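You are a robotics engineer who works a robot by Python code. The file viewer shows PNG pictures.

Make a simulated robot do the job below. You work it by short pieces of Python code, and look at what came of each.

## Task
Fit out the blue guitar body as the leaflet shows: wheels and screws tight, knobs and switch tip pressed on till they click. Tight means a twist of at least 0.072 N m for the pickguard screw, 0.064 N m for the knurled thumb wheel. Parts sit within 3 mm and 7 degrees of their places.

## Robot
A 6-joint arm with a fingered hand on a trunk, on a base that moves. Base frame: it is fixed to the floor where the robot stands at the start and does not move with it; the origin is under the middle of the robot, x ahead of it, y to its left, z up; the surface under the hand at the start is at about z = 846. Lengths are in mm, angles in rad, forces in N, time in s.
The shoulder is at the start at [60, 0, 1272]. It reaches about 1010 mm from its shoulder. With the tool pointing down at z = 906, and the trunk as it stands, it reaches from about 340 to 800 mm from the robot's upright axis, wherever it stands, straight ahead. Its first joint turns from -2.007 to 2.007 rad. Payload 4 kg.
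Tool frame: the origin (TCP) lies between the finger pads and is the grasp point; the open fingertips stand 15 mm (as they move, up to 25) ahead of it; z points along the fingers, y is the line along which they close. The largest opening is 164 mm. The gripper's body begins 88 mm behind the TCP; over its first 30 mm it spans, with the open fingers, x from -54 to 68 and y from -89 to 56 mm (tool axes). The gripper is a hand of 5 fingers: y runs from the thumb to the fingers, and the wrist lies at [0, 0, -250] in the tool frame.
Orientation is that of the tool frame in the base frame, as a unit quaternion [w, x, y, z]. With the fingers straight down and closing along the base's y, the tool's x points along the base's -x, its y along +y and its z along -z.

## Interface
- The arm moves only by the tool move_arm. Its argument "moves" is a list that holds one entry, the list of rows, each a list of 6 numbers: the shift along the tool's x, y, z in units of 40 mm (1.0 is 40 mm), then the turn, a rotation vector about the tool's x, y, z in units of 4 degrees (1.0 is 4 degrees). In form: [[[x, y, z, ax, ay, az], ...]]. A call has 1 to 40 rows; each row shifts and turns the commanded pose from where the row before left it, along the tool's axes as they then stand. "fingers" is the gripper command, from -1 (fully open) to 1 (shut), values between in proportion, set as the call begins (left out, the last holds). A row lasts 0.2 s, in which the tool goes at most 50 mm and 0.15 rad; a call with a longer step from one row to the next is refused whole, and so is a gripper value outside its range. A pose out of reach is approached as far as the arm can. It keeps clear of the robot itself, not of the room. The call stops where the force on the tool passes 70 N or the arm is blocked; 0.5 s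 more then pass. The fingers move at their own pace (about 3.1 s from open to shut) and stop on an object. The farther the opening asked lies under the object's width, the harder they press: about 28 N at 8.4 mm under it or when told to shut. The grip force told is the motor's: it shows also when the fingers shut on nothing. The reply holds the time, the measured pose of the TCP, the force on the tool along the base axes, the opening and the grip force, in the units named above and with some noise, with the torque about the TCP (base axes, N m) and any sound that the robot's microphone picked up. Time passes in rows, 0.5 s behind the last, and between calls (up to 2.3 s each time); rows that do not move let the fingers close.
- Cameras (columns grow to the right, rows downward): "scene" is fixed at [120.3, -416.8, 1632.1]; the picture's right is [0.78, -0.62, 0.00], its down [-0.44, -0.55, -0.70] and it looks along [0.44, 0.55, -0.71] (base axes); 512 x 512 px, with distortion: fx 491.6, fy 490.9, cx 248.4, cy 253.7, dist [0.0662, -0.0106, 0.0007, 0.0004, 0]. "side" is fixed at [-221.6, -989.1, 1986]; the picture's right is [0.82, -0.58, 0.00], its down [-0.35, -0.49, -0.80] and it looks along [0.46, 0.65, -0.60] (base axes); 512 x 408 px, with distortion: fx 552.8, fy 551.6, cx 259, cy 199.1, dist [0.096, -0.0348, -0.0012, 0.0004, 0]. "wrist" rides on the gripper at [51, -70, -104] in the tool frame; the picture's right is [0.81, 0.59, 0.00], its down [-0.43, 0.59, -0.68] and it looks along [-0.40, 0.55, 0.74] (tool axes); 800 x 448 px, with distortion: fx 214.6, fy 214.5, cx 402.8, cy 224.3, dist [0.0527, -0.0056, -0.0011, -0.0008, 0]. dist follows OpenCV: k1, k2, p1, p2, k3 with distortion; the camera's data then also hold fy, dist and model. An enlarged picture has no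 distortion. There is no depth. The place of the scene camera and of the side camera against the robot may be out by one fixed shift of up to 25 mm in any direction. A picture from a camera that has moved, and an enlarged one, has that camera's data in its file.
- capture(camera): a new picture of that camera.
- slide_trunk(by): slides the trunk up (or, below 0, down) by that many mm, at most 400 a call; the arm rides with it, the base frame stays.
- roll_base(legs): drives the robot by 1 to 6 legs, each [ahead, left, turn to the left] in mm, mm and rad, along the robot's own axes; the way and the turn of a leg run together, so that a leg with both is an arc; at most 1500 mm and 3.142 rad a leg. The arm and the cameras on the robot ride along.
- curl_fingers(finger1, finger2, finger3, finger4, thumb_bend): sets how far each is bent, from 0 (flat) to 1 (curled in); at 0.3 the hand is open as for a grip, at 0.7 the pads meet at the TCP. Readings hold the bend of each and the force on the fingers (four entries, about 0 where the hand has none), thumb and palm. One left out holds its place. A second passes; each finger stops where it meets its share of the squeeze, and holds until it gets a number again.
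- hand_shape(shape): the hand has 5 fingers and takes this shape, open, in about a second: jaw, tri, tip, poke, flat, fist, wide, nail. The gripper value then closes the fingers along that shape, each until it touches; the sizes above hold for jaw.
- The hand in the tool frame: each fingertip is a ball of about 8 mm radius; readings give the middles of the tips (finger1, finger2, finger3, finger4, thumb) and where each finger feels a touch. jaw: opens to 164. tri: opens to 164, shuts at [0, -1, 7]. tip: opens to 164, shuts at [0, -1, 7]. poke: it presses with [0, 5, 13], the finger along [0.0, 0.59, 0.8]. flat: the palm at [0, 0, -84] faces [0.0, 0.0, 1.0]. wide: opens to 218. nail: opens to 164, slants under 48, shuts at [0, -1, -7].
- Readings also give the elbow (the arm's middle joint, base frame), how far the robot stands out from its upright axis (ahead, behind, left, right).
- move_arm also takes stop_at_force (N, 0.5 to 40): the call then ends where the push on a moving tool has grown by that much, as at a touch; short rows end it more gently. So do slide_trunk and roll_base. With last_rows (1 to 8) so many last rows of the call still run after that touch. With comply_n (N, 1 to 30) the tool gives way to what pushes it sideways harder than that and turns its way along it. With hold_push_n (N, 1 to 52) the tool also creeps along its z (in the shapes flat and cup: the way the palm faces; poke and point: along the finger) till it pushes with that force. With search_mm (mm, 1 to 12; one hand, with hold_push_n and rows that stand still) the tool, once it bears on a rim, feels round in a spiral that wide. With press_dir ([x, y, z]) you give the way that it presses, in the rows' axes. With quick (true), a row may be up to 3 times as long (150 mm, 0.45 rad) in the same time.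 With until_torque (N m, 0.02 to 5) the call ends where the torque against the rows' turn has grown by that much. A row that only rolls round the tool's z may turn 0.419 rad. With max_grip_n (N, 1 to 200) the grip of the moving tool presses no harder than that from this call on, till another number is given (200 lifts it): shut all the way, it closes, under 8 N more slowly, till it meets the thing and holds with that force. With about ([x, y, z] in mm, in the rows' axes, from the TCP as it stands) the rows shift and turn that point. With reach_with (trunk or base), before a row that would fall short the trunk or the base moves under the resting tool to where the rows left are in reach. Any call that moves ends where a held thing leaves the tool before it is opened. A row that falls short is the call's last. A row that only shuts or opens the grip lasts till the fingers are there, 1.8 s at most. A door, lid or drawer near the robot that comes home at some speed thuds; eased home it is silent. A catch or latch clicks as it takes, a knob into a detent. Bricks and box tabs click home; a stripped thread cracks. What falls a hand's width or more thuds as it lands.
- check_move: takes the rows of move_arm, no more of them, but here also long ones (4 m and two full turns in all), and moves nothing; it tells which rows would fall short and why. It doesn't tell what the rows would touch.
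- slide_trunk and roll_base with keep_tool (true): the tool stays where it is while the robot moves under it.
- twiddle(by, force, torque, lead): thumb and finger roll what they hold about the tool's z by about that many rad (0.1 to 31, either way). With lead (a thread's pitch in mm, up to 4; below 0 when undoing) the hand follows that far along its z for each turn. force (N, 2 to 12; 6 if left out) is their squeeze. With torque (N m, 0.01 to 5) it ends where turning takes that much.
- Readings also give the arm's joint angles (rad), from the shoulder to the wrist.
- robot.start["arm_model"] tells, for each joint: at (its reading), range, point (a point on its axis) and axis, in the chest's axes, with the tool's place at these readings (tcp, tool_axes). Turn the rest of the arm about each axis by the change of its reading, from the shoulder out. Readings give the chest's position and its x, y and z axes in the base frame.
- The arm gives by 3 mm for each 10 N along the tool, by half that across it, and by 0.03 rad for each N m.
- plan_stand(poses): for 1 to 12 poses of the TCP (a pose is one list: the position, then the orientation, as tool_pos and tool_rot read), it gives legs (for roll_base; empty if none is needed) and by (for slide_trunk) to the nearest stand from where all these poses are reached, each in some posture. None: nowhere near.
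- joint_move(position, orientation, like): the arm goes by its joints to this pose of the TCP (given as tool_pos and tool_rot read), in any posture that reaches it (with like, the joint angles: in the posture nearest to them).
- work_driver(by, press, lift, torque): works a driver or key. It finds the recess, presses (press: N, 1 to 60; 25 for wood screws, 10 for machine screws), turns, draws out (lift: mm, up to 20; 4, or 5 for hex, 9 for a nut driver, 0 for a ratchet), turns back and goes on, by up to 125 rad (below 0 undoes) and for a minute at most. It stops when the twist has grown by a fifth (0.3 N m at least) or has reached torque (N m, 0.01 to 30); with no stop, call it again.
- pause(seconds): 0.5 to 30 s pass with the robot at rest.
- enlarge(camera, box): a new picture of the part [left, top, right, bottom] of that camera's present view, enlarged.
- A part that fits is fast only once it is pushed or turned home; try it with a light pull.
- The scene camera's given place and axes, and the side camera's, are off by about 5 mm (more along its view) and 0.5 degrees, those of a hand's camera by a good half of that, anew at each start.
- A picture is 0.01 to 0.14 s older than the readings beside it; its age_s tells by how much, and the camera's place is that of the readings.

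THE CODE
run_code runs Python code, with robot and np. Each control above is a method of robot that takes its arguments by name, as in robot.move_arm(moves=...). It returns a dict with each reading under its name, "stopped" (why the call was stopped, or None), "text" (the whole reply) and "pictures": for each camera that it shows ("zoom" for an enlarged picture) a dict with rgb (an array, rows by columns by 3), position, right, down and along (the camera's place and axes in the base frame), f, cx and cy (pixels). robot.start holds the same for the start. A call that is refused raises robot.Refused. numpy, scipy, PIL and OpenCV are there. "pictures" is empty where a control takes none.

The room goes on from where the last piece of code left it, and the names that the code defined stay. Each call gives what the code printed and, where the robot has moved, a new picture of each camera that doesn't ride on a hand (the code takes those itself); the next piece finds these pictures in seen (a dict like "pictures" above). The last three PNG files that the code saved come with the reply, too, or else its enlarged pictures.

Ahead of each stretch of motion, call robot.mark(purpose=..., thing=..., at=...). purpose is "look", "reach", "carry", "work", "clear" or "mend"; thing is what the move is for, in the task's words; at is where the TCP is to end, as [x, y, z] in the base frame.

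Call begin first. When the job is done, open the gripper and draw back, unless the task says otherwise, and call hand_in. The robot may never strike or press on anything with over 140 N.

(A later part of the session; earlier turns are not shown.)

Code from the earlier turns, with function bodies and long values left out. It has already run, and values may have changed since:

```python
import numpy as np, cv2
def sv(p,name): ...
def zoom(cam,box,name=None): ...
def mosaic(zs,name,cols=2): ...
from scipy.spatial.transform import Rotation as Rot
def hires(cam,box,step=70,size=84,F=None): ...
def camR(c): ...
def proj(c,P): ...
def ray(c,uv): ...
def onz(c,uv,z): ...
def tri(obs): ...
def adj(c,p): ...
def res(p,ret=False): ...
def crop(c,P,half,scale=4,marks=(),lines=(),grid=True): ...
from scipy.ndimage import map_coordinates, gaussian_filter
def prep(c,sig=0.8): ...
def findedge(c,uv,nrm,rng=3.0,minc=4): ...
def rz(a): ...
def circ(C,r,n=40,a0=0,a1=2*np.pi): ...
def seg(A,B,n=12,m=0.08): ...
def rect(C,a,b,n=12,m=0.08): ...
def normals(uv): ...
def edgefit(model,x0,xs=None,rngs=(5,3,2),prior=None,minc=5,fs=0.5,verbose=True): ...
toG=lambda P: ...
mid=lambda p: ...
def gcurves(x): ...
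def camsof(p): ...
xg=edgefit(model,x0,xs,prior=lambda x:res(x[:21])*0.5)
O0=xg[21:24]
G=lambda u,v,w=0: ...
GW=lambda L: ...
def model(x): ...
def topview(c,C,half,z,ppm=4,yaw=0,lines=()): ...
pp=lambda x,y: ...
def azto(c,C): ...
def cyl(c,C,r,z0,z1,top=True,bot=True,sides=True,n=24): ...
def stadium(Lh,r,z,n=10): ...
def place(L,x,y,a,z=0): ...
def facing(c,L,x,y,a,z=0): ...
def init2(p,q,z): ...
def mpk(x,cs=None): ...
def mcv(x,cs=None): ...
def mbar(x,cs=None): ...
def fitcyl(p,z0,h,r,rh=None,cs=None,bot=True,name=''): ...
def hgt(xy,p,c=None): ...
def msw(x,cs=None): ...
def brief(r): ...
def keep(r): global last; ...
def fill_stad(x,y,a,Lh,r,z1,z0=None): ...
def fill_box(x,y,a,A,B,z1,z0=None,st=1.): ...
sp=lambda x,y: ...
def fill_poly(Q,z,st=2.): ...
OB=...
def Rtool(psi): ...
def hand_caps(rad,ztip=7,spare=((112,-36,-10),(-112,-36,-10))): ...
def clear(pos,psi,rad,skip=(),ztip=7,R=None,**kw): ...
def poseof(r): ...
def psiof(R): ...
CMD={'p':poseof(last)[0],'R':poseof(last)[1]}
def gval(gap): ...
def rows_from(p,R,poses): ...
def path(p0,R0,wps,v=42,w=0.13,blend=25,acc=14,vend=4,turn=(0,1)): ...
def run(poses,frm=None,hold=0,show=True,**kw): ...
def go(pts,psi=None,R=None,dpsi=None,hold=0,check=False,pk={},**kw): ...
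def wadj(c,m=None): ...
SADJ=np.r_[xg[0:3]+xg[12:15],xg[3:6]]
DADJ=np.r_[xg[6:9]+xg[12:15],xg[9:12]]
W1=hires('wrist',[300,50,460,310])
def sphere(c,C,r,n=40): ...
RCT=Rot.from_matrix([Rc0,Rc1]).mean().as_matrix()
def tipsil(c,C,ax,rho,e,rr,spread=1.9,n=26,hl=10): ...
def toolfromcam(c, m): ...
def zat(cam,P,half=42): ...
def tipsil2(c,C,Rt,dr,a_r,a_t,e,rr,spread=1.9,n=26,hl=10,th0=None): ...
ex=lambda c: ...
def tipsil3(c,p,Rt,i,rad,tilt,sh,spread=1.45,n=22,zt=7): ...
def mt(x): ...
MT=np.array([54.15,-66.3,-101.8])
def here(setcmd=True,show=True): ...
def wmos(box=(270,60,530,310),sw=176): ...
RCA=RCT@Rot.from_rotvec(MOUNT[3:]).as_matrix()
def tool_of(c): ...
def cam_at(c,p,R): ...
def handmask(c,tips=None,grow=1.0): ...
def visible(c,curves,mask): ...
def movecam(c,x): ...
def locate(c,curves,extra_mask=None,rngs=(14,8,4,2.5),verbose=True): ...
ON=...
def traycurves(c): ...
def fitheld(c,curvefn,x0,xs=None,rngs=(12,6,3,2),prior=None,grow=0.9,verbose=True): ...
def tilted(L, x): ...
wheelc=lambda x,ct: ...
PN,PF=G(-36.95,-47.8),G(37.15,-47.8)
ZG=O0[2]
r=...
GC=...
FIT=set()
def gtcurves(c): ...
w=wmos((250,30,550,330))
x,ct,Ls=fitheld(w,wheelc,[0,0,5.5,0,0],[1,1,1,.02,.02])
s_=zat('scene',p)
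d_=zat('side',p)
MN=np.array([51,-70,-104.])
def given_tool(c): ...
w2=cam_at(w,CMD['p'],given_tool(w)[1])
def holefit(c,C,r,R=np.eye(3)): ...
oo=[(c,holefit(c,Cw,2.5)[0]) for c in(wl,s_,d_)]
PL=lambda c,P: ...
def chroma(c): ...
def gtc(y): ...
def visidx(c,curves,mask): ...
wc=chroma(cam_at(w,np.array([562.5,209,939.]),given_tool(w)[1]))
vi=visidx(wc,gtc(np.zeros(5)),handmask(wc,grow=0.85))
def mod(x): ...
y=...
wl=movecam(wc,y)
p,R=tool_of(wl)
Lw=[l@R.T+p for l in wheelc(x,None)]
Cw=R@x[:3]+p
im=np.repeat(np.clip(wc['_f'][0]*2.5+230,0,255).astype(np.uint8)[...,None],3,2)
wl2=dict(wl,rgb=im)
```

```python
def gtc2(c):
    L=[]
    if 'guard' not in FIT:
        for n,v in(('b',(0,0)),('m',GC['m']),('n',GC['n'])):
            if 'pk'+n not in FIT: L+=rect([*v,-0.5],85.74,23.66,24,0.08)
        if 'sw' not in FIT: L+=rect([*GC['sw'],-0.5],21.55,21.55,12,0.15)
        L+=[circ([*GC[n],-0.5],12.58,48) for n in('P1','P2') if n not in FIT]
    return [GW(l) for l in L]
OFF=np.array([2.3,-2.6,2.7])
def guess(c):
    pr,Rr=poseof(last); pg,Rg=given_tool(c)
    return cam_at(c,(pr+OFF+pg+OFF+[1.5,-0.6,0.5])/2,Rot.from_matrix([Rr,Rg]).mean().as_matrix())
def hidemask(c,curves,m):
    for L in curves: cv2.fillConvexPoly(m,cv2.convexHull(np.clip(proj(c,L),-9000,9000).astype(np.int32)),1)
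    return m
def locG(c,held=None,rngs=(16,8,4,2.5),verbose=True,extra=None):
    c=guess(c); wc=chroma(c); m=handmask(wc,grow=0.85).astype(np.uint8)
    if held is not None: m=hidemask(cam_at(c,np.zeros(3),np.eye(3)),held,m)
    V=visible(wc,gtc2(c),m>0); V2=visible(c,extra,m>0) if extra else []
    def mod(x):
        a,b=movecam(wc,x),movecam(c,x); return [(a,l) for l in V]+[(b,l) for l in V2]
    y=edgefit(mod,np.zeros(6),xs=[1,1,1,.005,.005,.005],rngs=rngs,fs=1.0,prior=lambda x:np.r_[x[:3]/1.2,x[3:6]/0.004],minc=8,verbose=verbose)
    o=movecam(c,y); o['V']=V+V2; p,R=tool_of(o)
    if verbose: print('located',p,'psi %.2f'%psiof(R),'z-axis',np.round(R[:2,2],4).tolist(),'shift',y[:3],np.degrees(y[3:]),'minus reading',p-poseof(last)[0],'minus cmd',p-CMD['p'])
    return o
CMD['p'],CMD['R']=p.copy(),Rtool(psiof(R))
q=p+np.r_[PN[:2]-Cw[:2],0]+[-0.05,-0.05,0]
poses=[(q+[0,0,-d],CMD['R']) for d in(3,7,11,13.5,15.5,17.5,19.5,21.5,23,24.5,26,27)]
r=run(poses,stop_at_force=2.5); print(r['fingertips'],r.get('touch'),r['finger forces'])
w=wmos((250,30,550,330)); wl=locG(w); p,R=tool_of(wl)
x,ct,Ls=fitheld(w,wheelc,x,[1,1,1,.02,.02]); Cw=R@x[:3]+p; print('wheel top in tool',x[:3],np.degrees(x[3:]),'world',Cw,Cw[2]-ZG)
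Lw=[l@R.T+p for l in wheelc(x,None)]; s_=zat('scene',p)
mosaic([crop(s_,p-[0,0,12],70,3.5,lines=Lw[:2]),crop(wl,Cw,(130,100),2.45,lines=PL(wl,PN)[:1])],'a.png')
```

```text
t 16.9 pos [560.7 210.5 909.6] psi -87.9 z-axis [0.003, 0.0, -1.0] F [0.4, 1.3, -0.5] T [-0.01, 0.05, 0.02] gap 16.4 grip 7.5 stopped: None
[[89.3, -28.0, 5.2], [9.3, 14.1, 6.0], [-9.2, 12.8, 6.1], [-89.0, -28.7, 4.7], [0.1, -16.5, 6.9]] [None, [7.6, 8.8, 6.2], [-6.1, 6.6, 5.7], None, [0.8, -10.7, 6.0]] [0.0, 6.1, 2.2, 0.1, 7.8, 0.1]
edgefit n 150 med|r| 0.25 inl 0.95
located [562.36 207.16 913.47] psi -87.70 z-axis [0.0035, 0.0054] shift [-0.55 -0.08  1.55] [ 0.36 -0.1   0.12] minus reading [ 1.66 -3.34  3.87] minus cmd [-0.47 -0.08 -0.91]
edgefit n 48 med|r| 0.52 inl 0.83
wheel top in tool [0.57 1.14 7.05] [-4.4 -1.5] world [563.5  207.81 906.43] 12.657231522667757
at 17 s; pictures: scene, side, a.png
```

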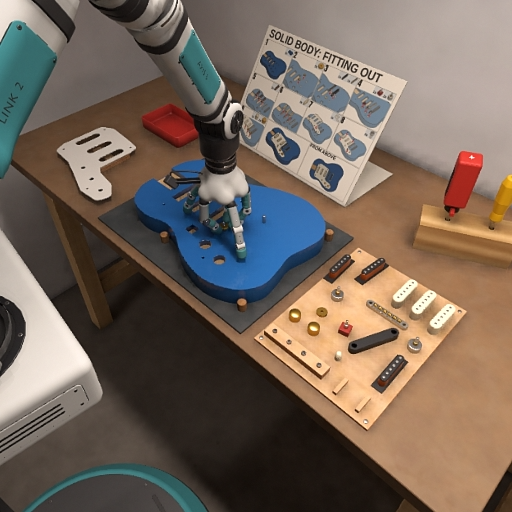

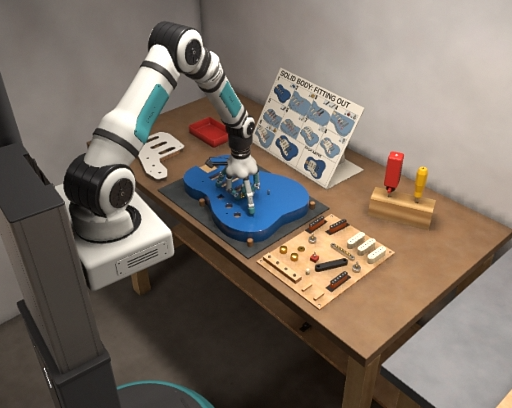

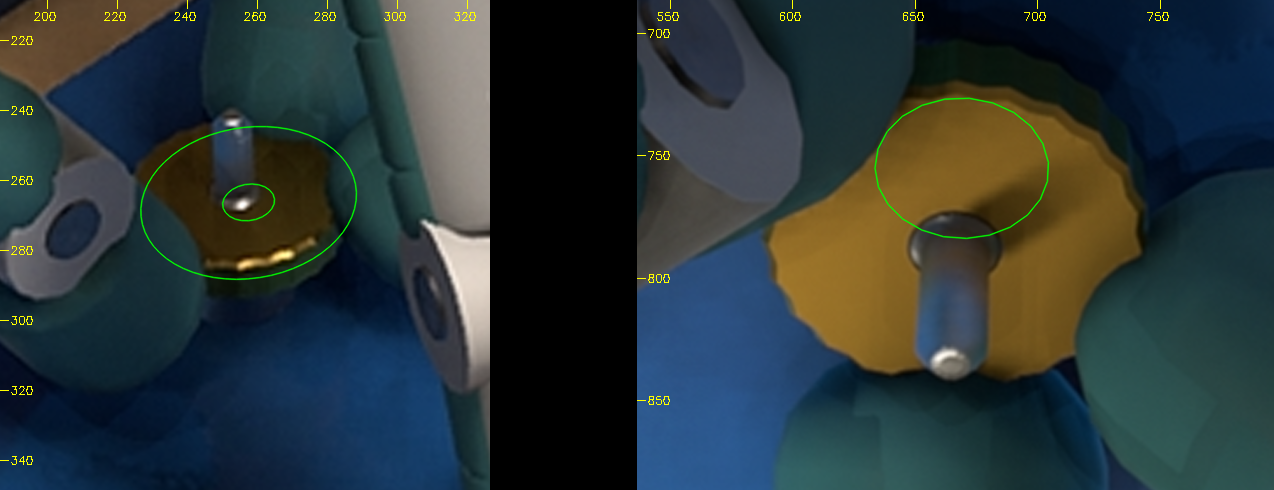

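```python
robot.mark(purpose='work',thing='thumb wheel on the near post',at=[*PN[:2],ZG+16])
q=CMD['p'].copy()
r=run([(q+[0,0,-d],CMD['R']) for d in(0.8,1.6,2.4,3.2)],stop_at_force=2); print(r['text'])
def wheelh(P,c=None):
    c=c or zat('scene',P+[0,0,12])
    a=azto(c,P)
    y=edgefit(lambda y:[(c,circ([P[0],P[1],ZG+y[0]],10.85,14,a-0.2,a+0.7)),(c,circ([P[0],P[1],ZG+y[0]-4.45],10.85,14,a-0.2,a+0.7))],[14.0],rngs=(4,3,2),verbose=False); return y[0],c
h,s_=wheelh(PN); print('wheel top above body',h)
mosaic([crop(s_,PN+[0,0,12],50,5,lines=cyl(s_,PN,10.85,ZG+h-4.45,ZG+h,top=False,sides=False))],'a.png',1)
```

```text
t 18.0 pos [560.9 210.6 909.4] psi -87.9 z-axis [0.003, 0.0, -1.0] F [-1.8, -0.6, 1.1] T [0.01, -0.04, 0.0] gap 16.5 grip 8.3 stopped: stopped in row 3: the force on the tool changed by as much as was asked; the commanded pose now lies on the row's line, as far along as the tool got
t: 18.0
tool_pos: [560.9, 210.6, 909.4]
tool_rot: [0.001, 0.694, 0.72, 0.001]
wrist_force: [-1.8, -0.6, 1.1]
wrist_torque: [0.01, -0.04, 0.0]
finger_gap: 16.5
finger_force: 8.3
shape: tip
bend: [0.27, 0.66, 0.66, 0.27, 0.66]
finger forces: [0.0, 5.7, 2.4, 0.0, 8.5, 0.0]
fingertips: [[89.3, -28.0, 5.2], [9.3, 14.1, 6.0], [-9.2, 12.8, 6.1], [-89.0, -28.7, 4.7], [0.1, -16.5, 6.9]]
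touch: [-, [7.1, 8.7, 5.4], [-5.9, 7.4, 6.2], -, [1.1, -10.5, 7.6]]
joint angles: [-0.396, 0.836, 0.0, 1.731, 0.0, 0.571, 0.358]
elbow: [326.8, 112.4, 1480.3]
joints allow a turn about the tool's z of: [2.618, -3.316]
trunk travel left (down, up): [-800.0, 190.0]
robot x, y, heading: [2.3, -2.3, 0.001]
stands out: [620.0, 308.0, 310.0, 308.0]
chest position: [0.7, 2.2, 1270.9]
chest axes: [[1.0, 0.0, -0.0015], [0.0, 1.0, -0.0017], [0.0015, 0.0017, 1.0]]
stopped in row 3: the force on the tool changed by as much as was asked; the commanded pose now lies on the row's line, as far along as the tool got
wheel top above body 13.759713317870562
at 18 s; pictures: scene, side, a.png
```

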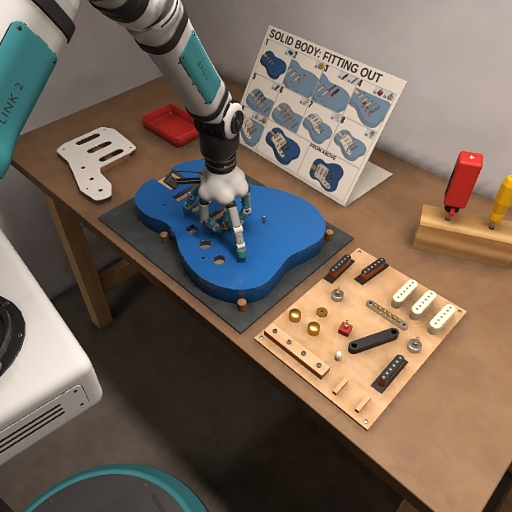

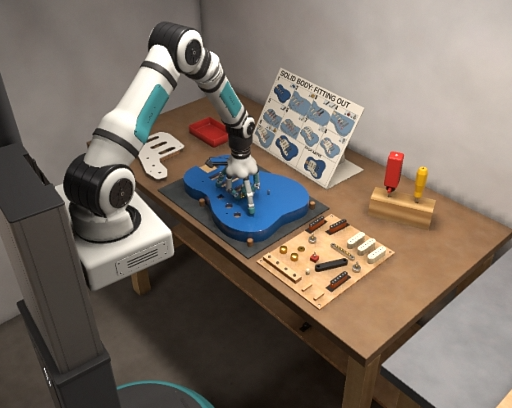

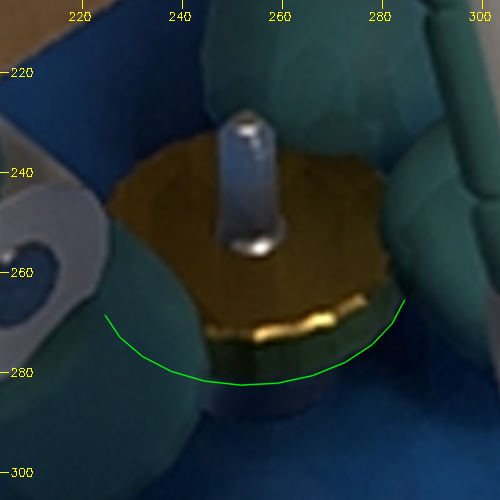

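```python
r=keep(robot.twiddle(by=8,force=8,torque=0.09,lead=0.8)); print(r['text']); CMD['p'],CMD['R']=poseof(r)
seen=dict(seen)
h,s_=wheelh(PN); print('wheel top above body',h)
w=zat('wrist',PN+[0,0,12],45)
mosaic([crop(s_,PN+[0,0,12],50,4.5,lines=cyl(s_,PN,10.85,ZG+h-4.45,ZG+h,top=False,sides=False)),w['rgb']],'a.png',2)
```

```text
t: 61.5
tool_pos: [560.6, 208.3, 920.2]
tool_rot: [0.003, -0.406, 0.914, 0.005]
wrist_force: [0.2, 0.5, 0.5]
mean force: [1.07, 0.43, 0.06]
wrist_torque: [-0.01, 0.01, -0.01]
finger_gap: 0.2
finger_force: 8.0
shape: tip
bend: [0.26, 0.67, 0.69, 0.28, 0.7]
finger forces: [0.0, 6.4, 7.0, 0.1, 8.5, 0.0]
fingertips: [[90.2, -30.2, 5.0], [8.6, 9.8, 8.0], [-6.3, 7.7, 7.0], [-87.6, -29.1, 5.4], [0.0, -7.8, 7.5]]
touch: [-, [6.2, 8.7, 15.0], [-1.5, 5.1, 7.9], -, [-1.6, -9.0, 15.9]]
joint angles: [-0.389, 0.813, 0.0, 1.744, 0.023, 0.576, -2.039]
elbow: [320.6, 110.1, 1484.6]
trunk travel left (down, up): [-800.0, 190.0]
robot x, y, heading: [2.3, -2.3, 0.001]
stands out: [653.0, 308.0, 308.0, 308.0]
chest position: [0.9, 2.3, 1270.9]
chest axes: [[1.0, 0.0, -0.0017], [0.0, 1.0, -0.0017], [0.0017, 0.0017, 1.0]]
fingers rolled: 4.206
strokes: 5
stopped: the grip shut on nothing
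wheel top above body 13.499950499656675
at 62 s; pictures: scene, side, a.png
```

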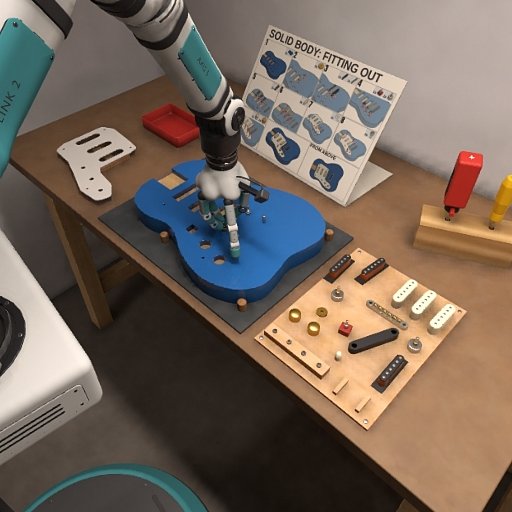

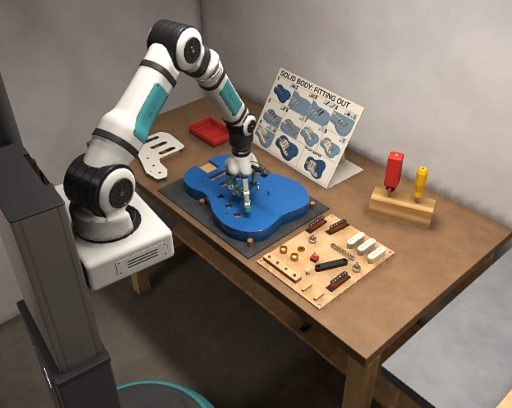

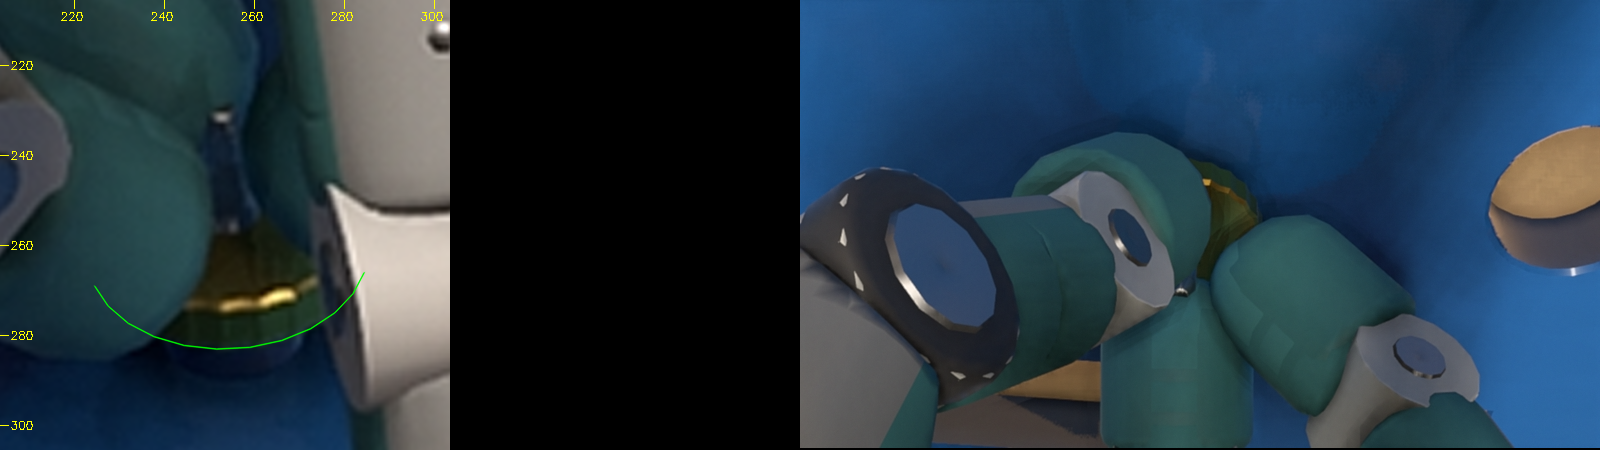

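```python
def smos(cam,P,half):
    raw=seen[cam]; A=SADJ if cam=='scene' else DADJ; c=adj(raw,A); uv=proj(c,P)
    h=hires(cam,[int(uv[0]-half),int(uv[1]-half*0.8),int(uv[0]+half),int(uv[1]+half*0.8)]); o=adj(h,A); prep(o); return o
def bodyshift(c):
    L0=gcurves(xg); Ob=xg[21:24]
    f=lambda y:[(c,(l-Ob)@rz(y[2]).T+Ob+[y[0],y[1],0]) for l in L0]
    y=edgefit(f,[0,0,0],xs=[1,1,.01],rngs=(6,3,2)); print('body shift',y[:2],'turn deg %.2f'%np.degrees(y[2])); return y,[l for _,l in f(y)]
s_=smos('scene',G(-20,0),75); y,L=bodyshift(s_)
sv(crop(s_,np.array(s_['rgb'].shape[1::-1])/2,np.array(s_['rgb'].shape[1::-1])//2,1,lines=L),'a.png')
```

```text
edgefit n 233 med|r| 0.18 inl 0.92
body shift [0.   0.09] turn deg 0.01
at 62 s; pictures: a.png
```

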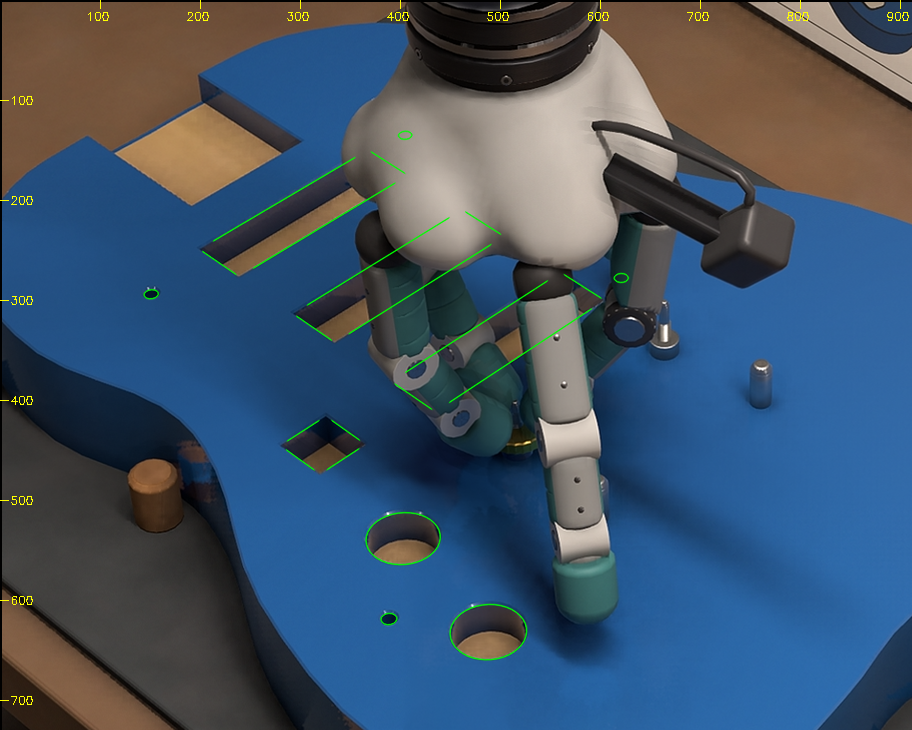

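```python
robot.mark(purpose='mend',thing='thumb wheel on the near post',at=[*PN[:2],ZG+18.7])
pr,Rr=poseof(last); CMD['p'],CMD['R']=pr+np.array([2.0,-3.1,3.0]),Rr
psi=psiof(Rr); q=np.r_[PN[:2],CMD['p'][2]+1]
r=run([(q,Rtool(psi))],hold=2,fingers=gval(33),max_grip_n=200); print(r['bend'],r['fingertips'])
w=wmos((250,30,550,330)); wl=locG(w); p,R=tool_of(wl)
sv(crop(wl,np.array(wl['rgb'].shape[1::-1])/2,np.array(wl['rgb'].shape[1::-1])//2,0.6,lines=wl['V']+[circ(PN+[0,0,13.5],10.85)]+PL(wl,PN)[-3:]),'a.png')
```

```text
t 62.6 pos [561.  212.2 920. ] psi 48.0 z-axis [0.004, -0.0, -1.0] F [-0.4, -1.2, 0.2] T [0.0, -0.01, -0.04] gap 33.7 grip 0.1 stopped: None
[0.0, 0.62, 0.62, 0.0, 0.62] [[112.3, -36.8, -10.6], [13.9, 19.7, 6.3], [-14.1, 19.3, 5.7], [-112.9, -36.5, -11.2], [-0.1, -25.2, 5.8]]
edgefit n 155 med|r| 0.46 inl 0.88
located [562.95 209.22 924.21] psi 48.03 z-axis [0.0042, -0.0067] shift [-0.05 -0.32  1.28] [-0.39 -0.    0.03] minus reading [ 1.95 -2.98  4.21] minus cmd [0.42 0.54 0.01]
at 63 s; pictures: scene, side, a.png
```

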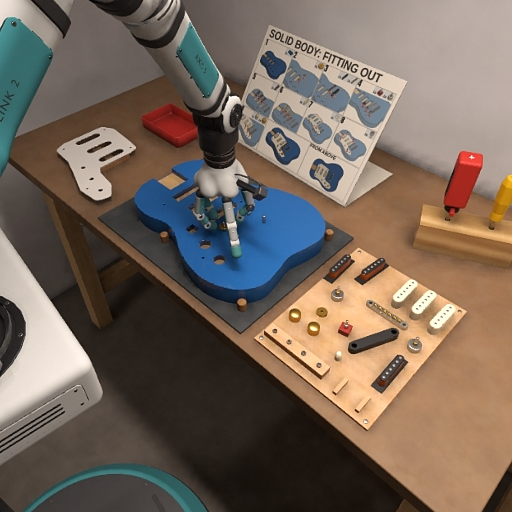

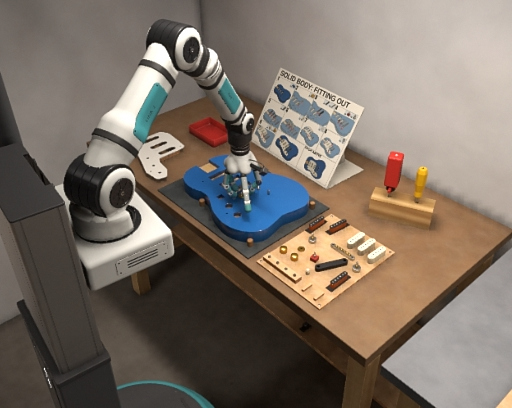

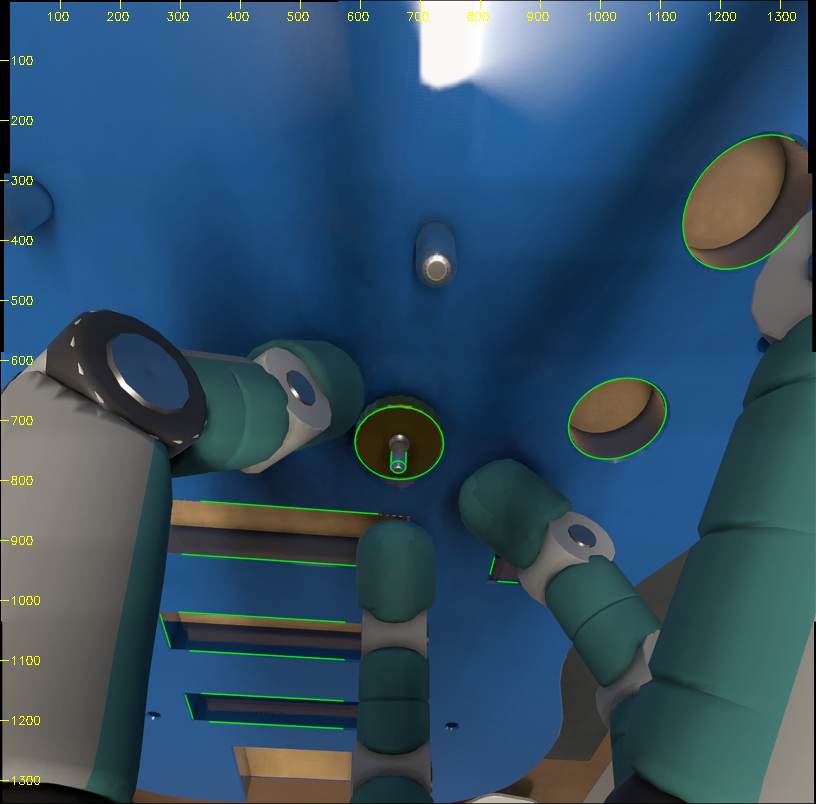

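```python
Q=Rot.from_rotvec([-0.004,-0.004,0]).as_matrix(); RCA=Q.T@RCA; MT=Q.T@MT
p,R=tool_of(wl); print(p,R[:,2])
CMD['p'],CMD['R']=p,R
robot.mark(purpose='work',thing='thumb wheel on the near post',at=[*PN[:2],ZG+18.5])
q=np.r_[PN[:2],ZG+18.5]
poses=[(np.r_[PN[:2],z],Rtool(a)) for a,z in zip(np.linspace(48,-20,10)[1:],[924.2,924.2,924.2,924.2,924.2,924.2,924,923,921])]+[(np.r_[PN[:2],z],Rtool(-20)) for z in(917.5,914.3,q[2])]
r=run(poses,hold=1,fingers=gval(29))
w=wmos((250,30,550,330)); wl=locG(w); p,R=tool_of(wl)
s_=zat('scene',PN+[0,-10,15])
mosaic([crop(wl,PN+[0,0,15],(340,260),1,lines=wl['V']+[circ(PN+[0,0,13.5],10.85)]+PL(wl,PN)[-3:]),s_['rgb']],'a.png')
```

```text
[562.95 209.22 924.21] [ 0. -0. -1.]
t 65.3 pos [560.  213.7 907.9] psi -19.8 z-axis [-0.008, 0.001, -1.0] F [-0.3, -0.3, -0.7] T [0.0, 0.02, 0.03] gap 28.9 grip 0.1 stopped: None
edgefit n 172 med|r| 0.76 inl 0.64
located [561.69 209.11 911.43] psi -19.68 z-axis [-0.0062, 0.0092] shift [-0.57 -1.22  0.56] [ 0.49 -0.09  0.08] minus reading [ 1.69 -4.59  3.53] minus cmd [-0.84  0.43 -0.84]
at 65 s; pictures: scene, side, a.png
```

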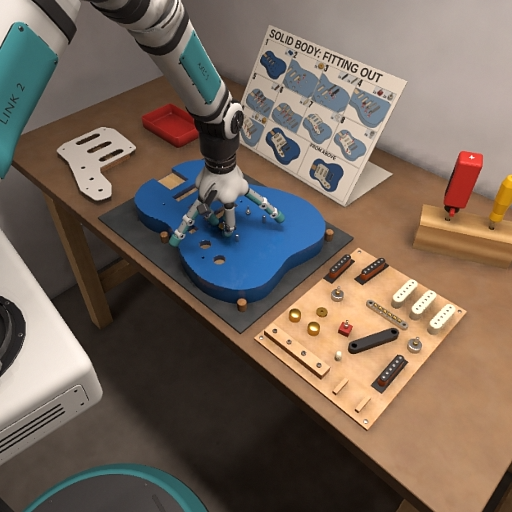

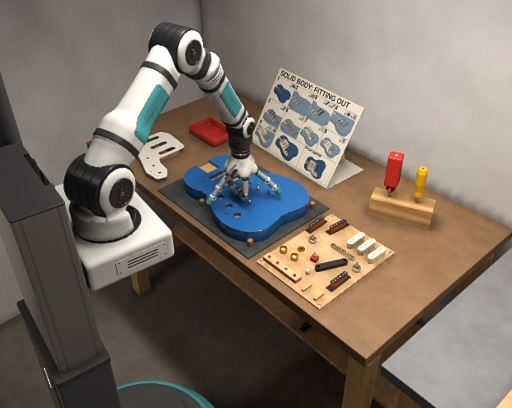

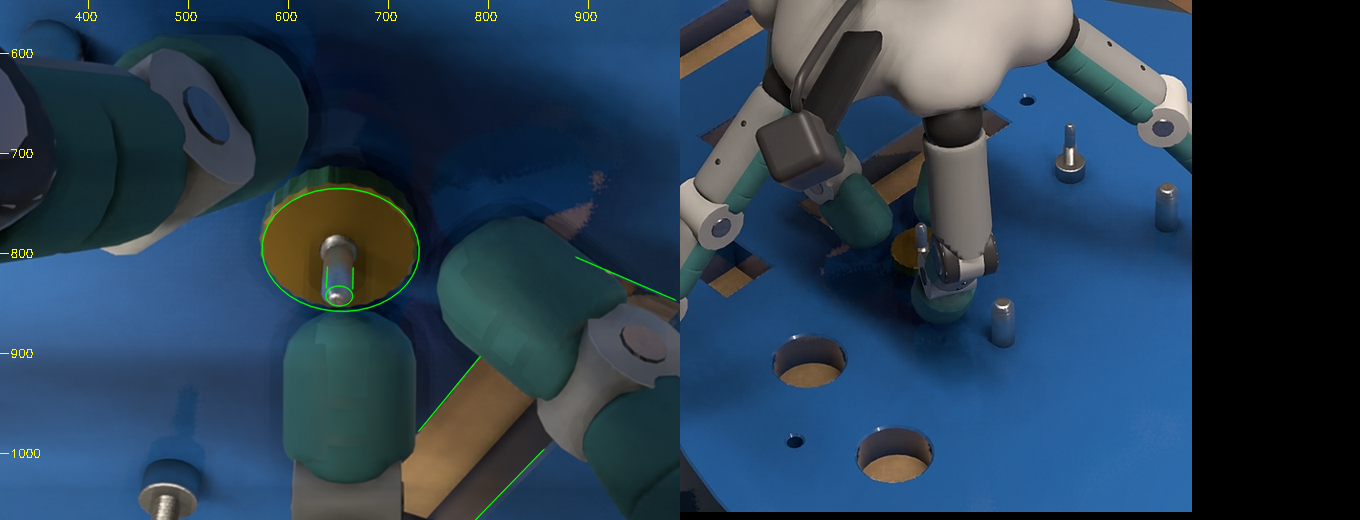

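```python
def roll(deg,dz=0,n=None,**kw):
    """turn clockwise from above for deg>0, about the tool's z"""
    n=n or int(np.ceil(abs(deg)/22)); wts=np.ones(n); 
    if n>3: wts[0]=wts[-1]=0.7
    wts/=wts.sum()
    if abs(deg)*wts.max()>23.9: return roll(deg,dz,n+1,**kw)
    rows=[[0,0,0,0,0,float(deg*a/4)] for a in wts]
    r=keep(robot.move_arm(moves=[rows],**kw))
    if r['stopped']: CMD['R']=rz(np.radians((psiof(poseof(r)[1])-psiof(CMD['R'])+180)%360-180))@CMD['R']
    else: CMD['R']=CMD['R']@rz(np.radians(deg))
    return r
CMD['p']=p.copy(); CMD['R']=poseof(last)[1]
r=run([(np.r_[PN[:2],ZG+18.2],Rtool(-20))],hold=1,fingers=gval(15.5)); print(r['bend'],r['finger forces'],r.get('touch'))
r=roll(100,until_torque=0.09); brief(r); print(r['bend'],r['finger forces'],r.get('touch'))
```

```text
t 66.2 pos [560.3 212.4 908.9] psi -20.4 z-axis [0.002, 0.002, -1.0] F [0.5, -1.4, 0.1] T [0.0, 0.0, 0.01] gap 19.1 grip 13.0 stopped: None
[0.08, 0.66, 0.67, 0.02, 0.66] [0.1, 3.3, 3.1, 0.1, 6.7, 0.1] [None, [5.9, 9.8, 6.1], [-4.8, 8.4, 6.2], None, [1.6, -11.7, 5.9]]
t 67.7 pos [560.5 212.4 908.2] psi -120.3 z-axis [0.002, -0.003, -1.0] F [-3.1, -0.3, 0.5] T [0.03, 0.02, 0.03] gap 18.7 grip 11.4 stopped: None
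[0.27, 0.66, 0.67, 0.28, 0.66] [0.0, 5.9, 6.7, 0.0, 11.1, 0.1] [None, [5.0, 10.0, 6.0], [-6.5, 7.4, 6.2], None, [-0.7, -10.1, 5.0]]
at 68 s; pictures: scene, side
```

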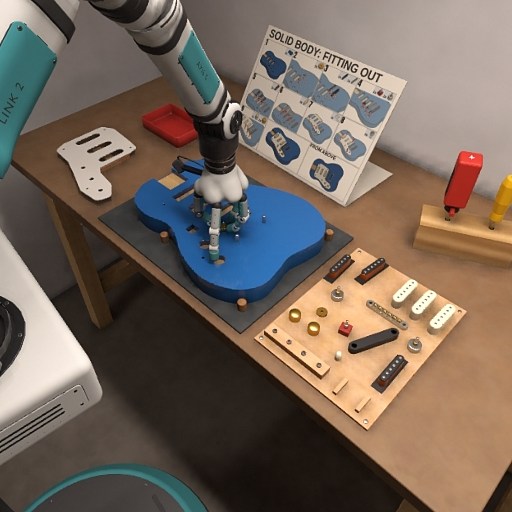

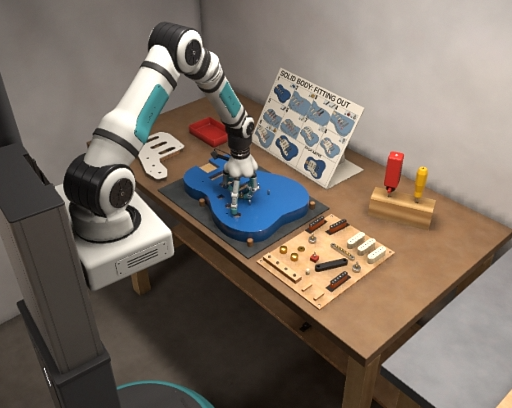

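```python
def rollrows(deg):
    n=int(np.ceil(abs(deg)/21)); wts=np.ones(n)
    if n>3: wts[0]=wts[-1]=0.8
    wts/=wts.sum(); return [[0,0,0,0,0,float(deg*a/4)] for a in wts]
def stroke(psi0,deg,dz=0,gopen=27,gshut=15.5,tq=0.09):
    back=(psiof(CMD['R'])-psi0+180)%360-180
    rows=[[0.]*6]+([[0,0,dz/40,0,0,0]] if dz else [])+rollrows(back)
    r=keep(robot.move_arm(moves=[rows],fingers=gval(gopen))); CMD['R']=CMD['R']@rz(np.radians(back)); CMD['p']=CMD['p']-[0,0,dz]
    r=keep(robot.move_arm(moves=[[[0.]*6,[0.]*6]+rollrows(deg)],fingers=gval(gshut),until_torque=tq))
    if r['stopped']: CMD['R']=rz(np.radians((psiof(poseof(r)[1])-psiof(CMD['R'])+180)%360-180))@CMD['R']
    else: CMD['R']=CMD['R']@rz(np.radians(deg))
    brief(r); print('   ',r['finger forces'],[None if t is None else t[2] for t in r.get('touch',[])],r.get('sound',''))
    return r
ims=[zat('wrist',PN+[0,0,14],37)]
for i in range(3):
    r=stroke(-20,100,dz=0.5 if i==2 else 0); ims.append(zat('wrist',PN+[0,0,14],37))
    if r['stopped']: break
mosaic([crop(c,PN+[0,0,14],110,1.8) for c in ims],'a.png',4)
```

```text
t 72.7 pos [559.6 210.  912.8] psi -120.2 z-axis [0.002, -0.003, -1.0] F [-2.5, -7.4, 7.6] T [-0.07, 0.07, -0.01] gap 21.1 grip 18.7 stopped: None
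    [0.0, 9.4, 12.6, 0.0, 18.4, 0.1] [None, 11.4, 10.8, None, 10.5] 
t 77.9 pos [560.6 211.  911.6] psi -120.7 z-axis [0.003, -0.005, -1.0] F [-1.4, -4.7, 8.2] T [-0.06, 0.06, 0.0] gap 21.7 grip 21.9 stopped: None
    [0.1, 11.0, 14.0, 0.0, 20.6, 0.1] [None, 11.5, 10.7, None, 11.1] 
t 83.3 pos [559.9 212.  907.6] psi -120.4 z-axis [0.006, -0.003, -1.0] F [-1.9, -0.7, -0.3] T [-0.01, 0.01, -0.01] gap 21.2 grip 18.2 stopped: None
    [0.0, 7.9, 8.7, 0.1, 13.6, 0.0] [None, 5.3, 5.2, None, 5.3]
at 83 s; pictures: scene, side, a.png
```

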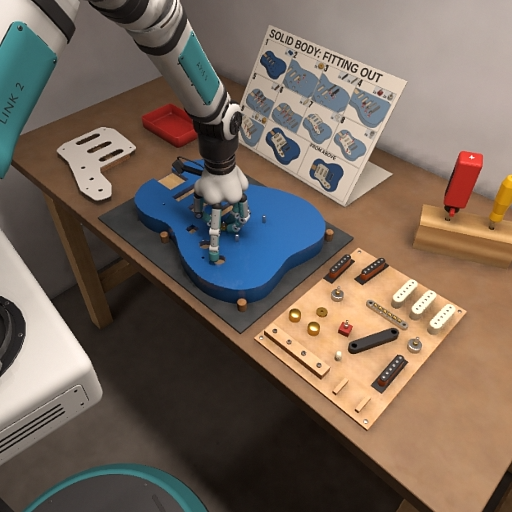

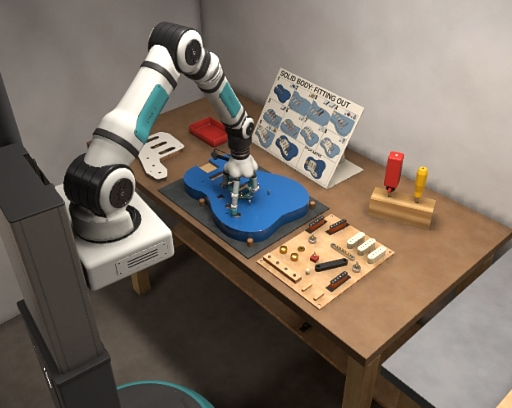

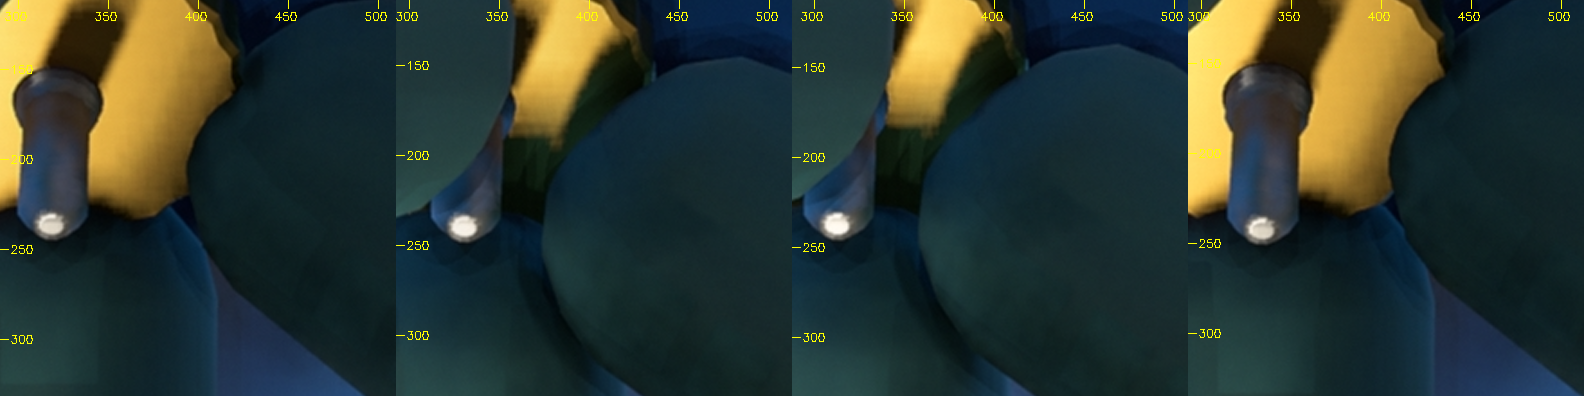

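```python
def tz(r): return [None if t is None else t[2] for t in r.get('touch',[])]
r=keep(robot.move_arm(moves=[[[0.]*6]+rollrows(-100)],fingers=gval(27))); CMD['R']=CMD['R']@rz(np.radians(-100)); brief(r); print(r['fingertips'],tz(r))
w=wmos((250,30,550,330)); wl=locG(w); p,R=tool_of(wl)
def wheelh_w(wl,P,h0):
    # pin top fixes the place in the picture, the wheel's rim gives its height
    def m(y):
        d=camR(wl)[:,:2]@y[1:3]; a=azto(wl,P)
        return [(wl,circ(P+d+[0,0,y[0]],10.75,30,a-1.0,a+1.0)),(wl,circ(P+d+[0,0,y[0]-4.45],10.85,30,a-1.0,a+1.0)),(wl,circ(P+d+[0,0,22.9],0.85,16))]+[(wl,l) for l in cyl(wl,P+d,1.8,ZG+16,ZG+21,top=False,bot=False)]
    y=edgefit(m,[h0,0,0],rngs=(6,4,2),verbose=False); return y,[l for _,l in m(y)]
y,L=wheelh_w(wl,PN,12.5); print(y)
sv(crop(wl,PN+[0,0,14],(200,140),2.5,lines=L),'a.png')
```

```text
t 85.6 pos [560.3 210.9 907.8] psi -20.0 z-axis [-0.0, -0.002, -1.0] F [-0.7, 1.4, -0.1] T [-0.01, -0.01, -0.04] gap 29.0 grip 0.1 stopped: None
[[112.6, -36.9, -10.7], [13.2, 16.8, 6.6], [-13.7, 17.0, 6.2], [-104.6, -34.0, -4.3], [0.3, -22.4, 5.7]] []
edgefit n 172 med|r| 0.67 inl 0.65
located [562.76 208.12 911.08] psi -19.86 z-axis [0.004, 0.0073] shift [ 0.09 -0.2   1.42] [ 0.53 -0.19  0.16] minus reading [ 2.46 -2.78  3.28] minus cmd [ 0.22 -0.56 -0.39]
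[10.45 -0.3   0.58]
at 86 s; pictures: scene, side, a.png
```

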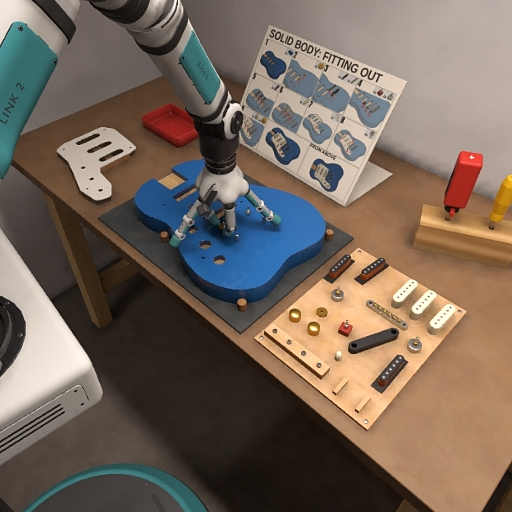

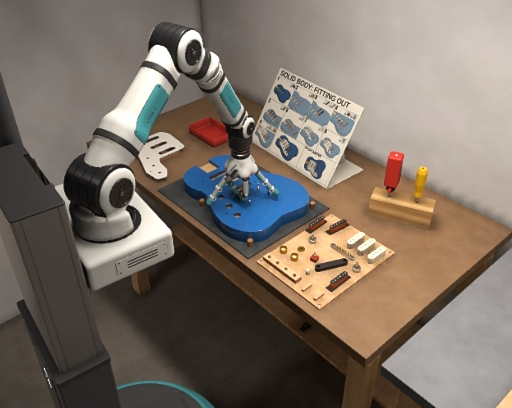

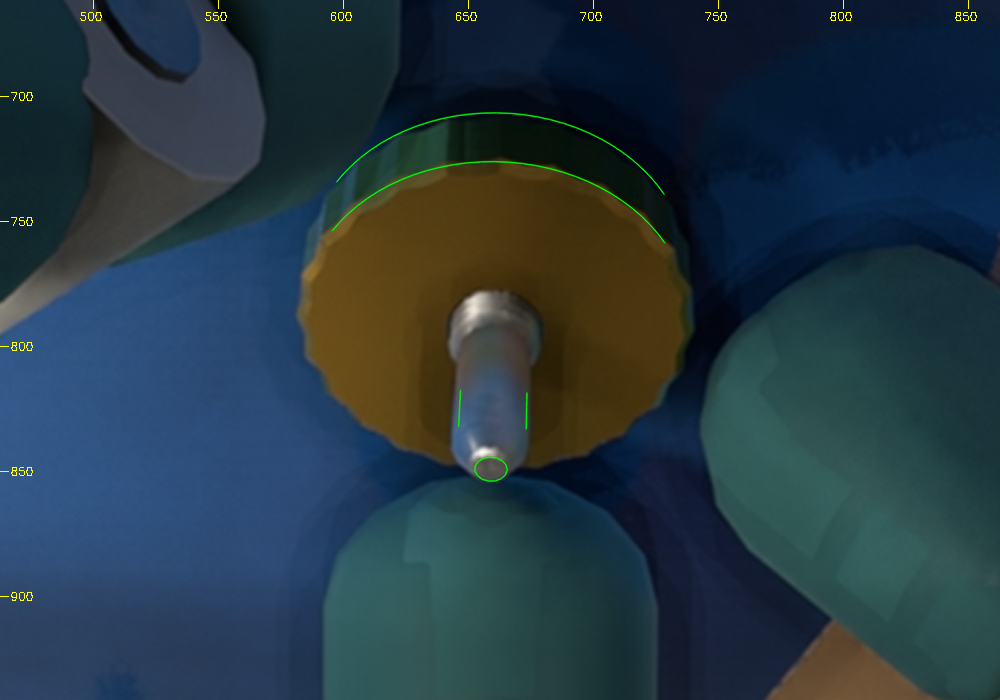

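```python
def turn(deg,grip=9,tq=0.09,dz=0):
    r=keep(robot.move_arm(moves=[([[0,0,dz/40,0,0,0]] if dz else [[0.]*6])+[[0.]*6]*2],fingers=gval(10),max_grip_n=grip)); CMD['p']=CMD['p']-[0,0,dz]
    a=(r['tool_pos'],r['finger_gap'],r['finger forces'],tz(r))
    r=keep(robot.move_arm(moves=[rollrows(deg)],until_torque=tq))
    if r['stopped']: CMD['R']=rz(np.radians((psiof(poseof(r)[1])-psiof(CMD['R'])+180)%360-180))@CMD['R']
    else: CMD['R']=CMD['R']@rz(np.radians(deg))
    print('  gripped',a); brief(r); print('   ',r['finger forces'],tz(r),[l for l in r['text'].split('\n') if 'sound' in l or 'heard' in l]); return r
def back(psi0,gopen=27):
    b=(psiof(CMD['R'])-psi0+180)%360-180
    r=keep(robot.move_arm(moves=[[[0.]*6]+rollrows(b)],fingers=gval(gopen))); CMD['R']=CMD['R']@rz(np.radians(b)); return r
r=turn(100,dz=0.5)
for i in range(2):
    if r['stopped'] or max(t for t in tz(r) if t)>9: break
    back(-20); r=turn(100)
```

```text
gripped ([560.5, 212.2, 907.9], 19.5, [0.0, 5.3, 4.1, 0.1, 7.5, 0.0], [None, 6.1, 5.8, None, 5.7])
t 88.5 pos [560.9 212.1 907.9] psi -120.3 z-axis [0.006, 0.001, -1.0] F [-1.2, -0.9, 0.5] T [-0.02, 0.0, 0.03] gap 19.6 grip 8.1 stopped: None
    [0.0, 3.9, 5.0, 0.0, 7.4, 0.0] [None, 6.0, 6.3, None, 5.0] []
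  gripped ([561.4, 211.8, 907.3], 19.9, [0.0, 3.9, 4.7, 0.0, 8.3, 0.0], [None, 7.1, 5.9, None, 5.6])
t 94.4 pos [560.3 212.1 907.2] psi -120.1 z-axis [0.003, -0.005, -1.0] F [-1.2, -1.6, 0.4] T [-0.03, 0.01, -0.01] gap 19.5 grip 8.9 stopped: None
    [0.1, 3.1, 5.8, 0.1, 7.7, 0.0] [None, 6.3, 5.0, None, 5.8] []
  gripped ([559.3, 212.1, 907.2], 18.6, [0.1, 4.2, 4.4, 0.0, 7.7, 0.0], [None, 5.7, 5.6, None, 7.1])
t 100.1 pos [561.6 212.6 907.7] psi -120.3 z-axis [0.001, -0.002, -1.0] F [-0.6, -0.7, 0.0] T [0.01, -0.05, 0.0] gap 19.2 grip 9.3 stopped: None
    [0.0, 3.2, 5.0, 0.0, 6.8, 0.0] [None, 6.0, 6.1, None, 5.6] []
at 100 s; pictures: scene, side
```

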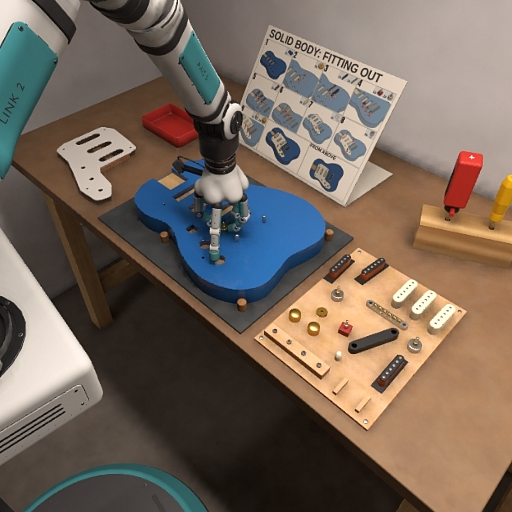

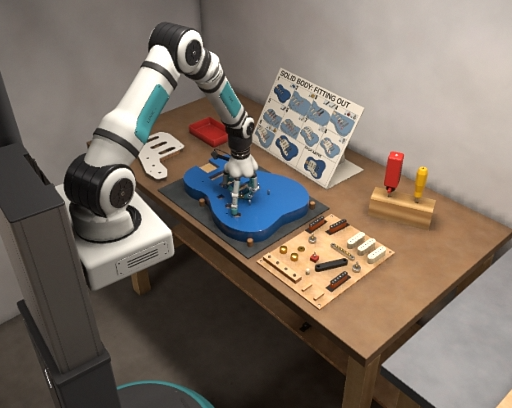

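```python
back(-20); w=wmos((320,130,480,270),132); w=cam_at(w,*tool_of(wl)); y,L=wheelh_w(w,PN,10.0); print(y); ims=[crop(w,PN+[0,0,14],(130,110),2,lines=L)]
r=turn(100)
if not r['stopped']:
    back(-20); w=wmos((320,130,480,270),132); w=cam_at(w,*tool_of(wl)); y,L=wheelh_w(w,PN,10.0); print(y); ims.append(crop(w,PN+[0,0,14],(130,110),2,lines=L))
    r=turn(100)
mosaic(ims,'a.png')
```

```text
[ 9.77 -0.4   0.38]
  gripped ([561.2, 212.4, 907.7], 17.1, [0.0, 3.9, 4.8, 0.0, 9.7, 0.0], [None, 5.8, 7.1, None, 7.2])
t 105.9 pos [561.4 212.9 907.8] psi -120.2 z-axis [0.007, -0.0, -1.0] F [-1.3, -1.1, -0.4] T [0.0, -0.02, -0.01] gap 17.4 grip 9.1 stopped: None
    [0.0, 2.8, 5.7, 0.0, 7.9, 0.0] [None, 6.1, 7.6, None, 5.7] []
[ 9.54 -0.39  0.55]
  gripped ([561.9, 212.5, 907.3], 18.5, [0.1, 3.0, 2.2, 0.0, 5.3, 0.0], [None, 5.1, 6.4, None, 6.3])
t 112.1 pos [561.2 212.9 907.9] psi -119.8 z-axis [0.002, 0.004, -1.0] F [-1.8, -0.2, -0.4] T [-0.01, -0.01, 0.14] gap 18.0 grip 9.0 stopped: stopped in row 5: the torque grew by the amount asked; the commanded pose is now the measured one
    [0.0, 4.4, 5.0, 0.0, 8.3, 0.0] [None, 7.3, 7.4, None, 7.3] []
at 112 s; pictures: scene, side, a.png
```

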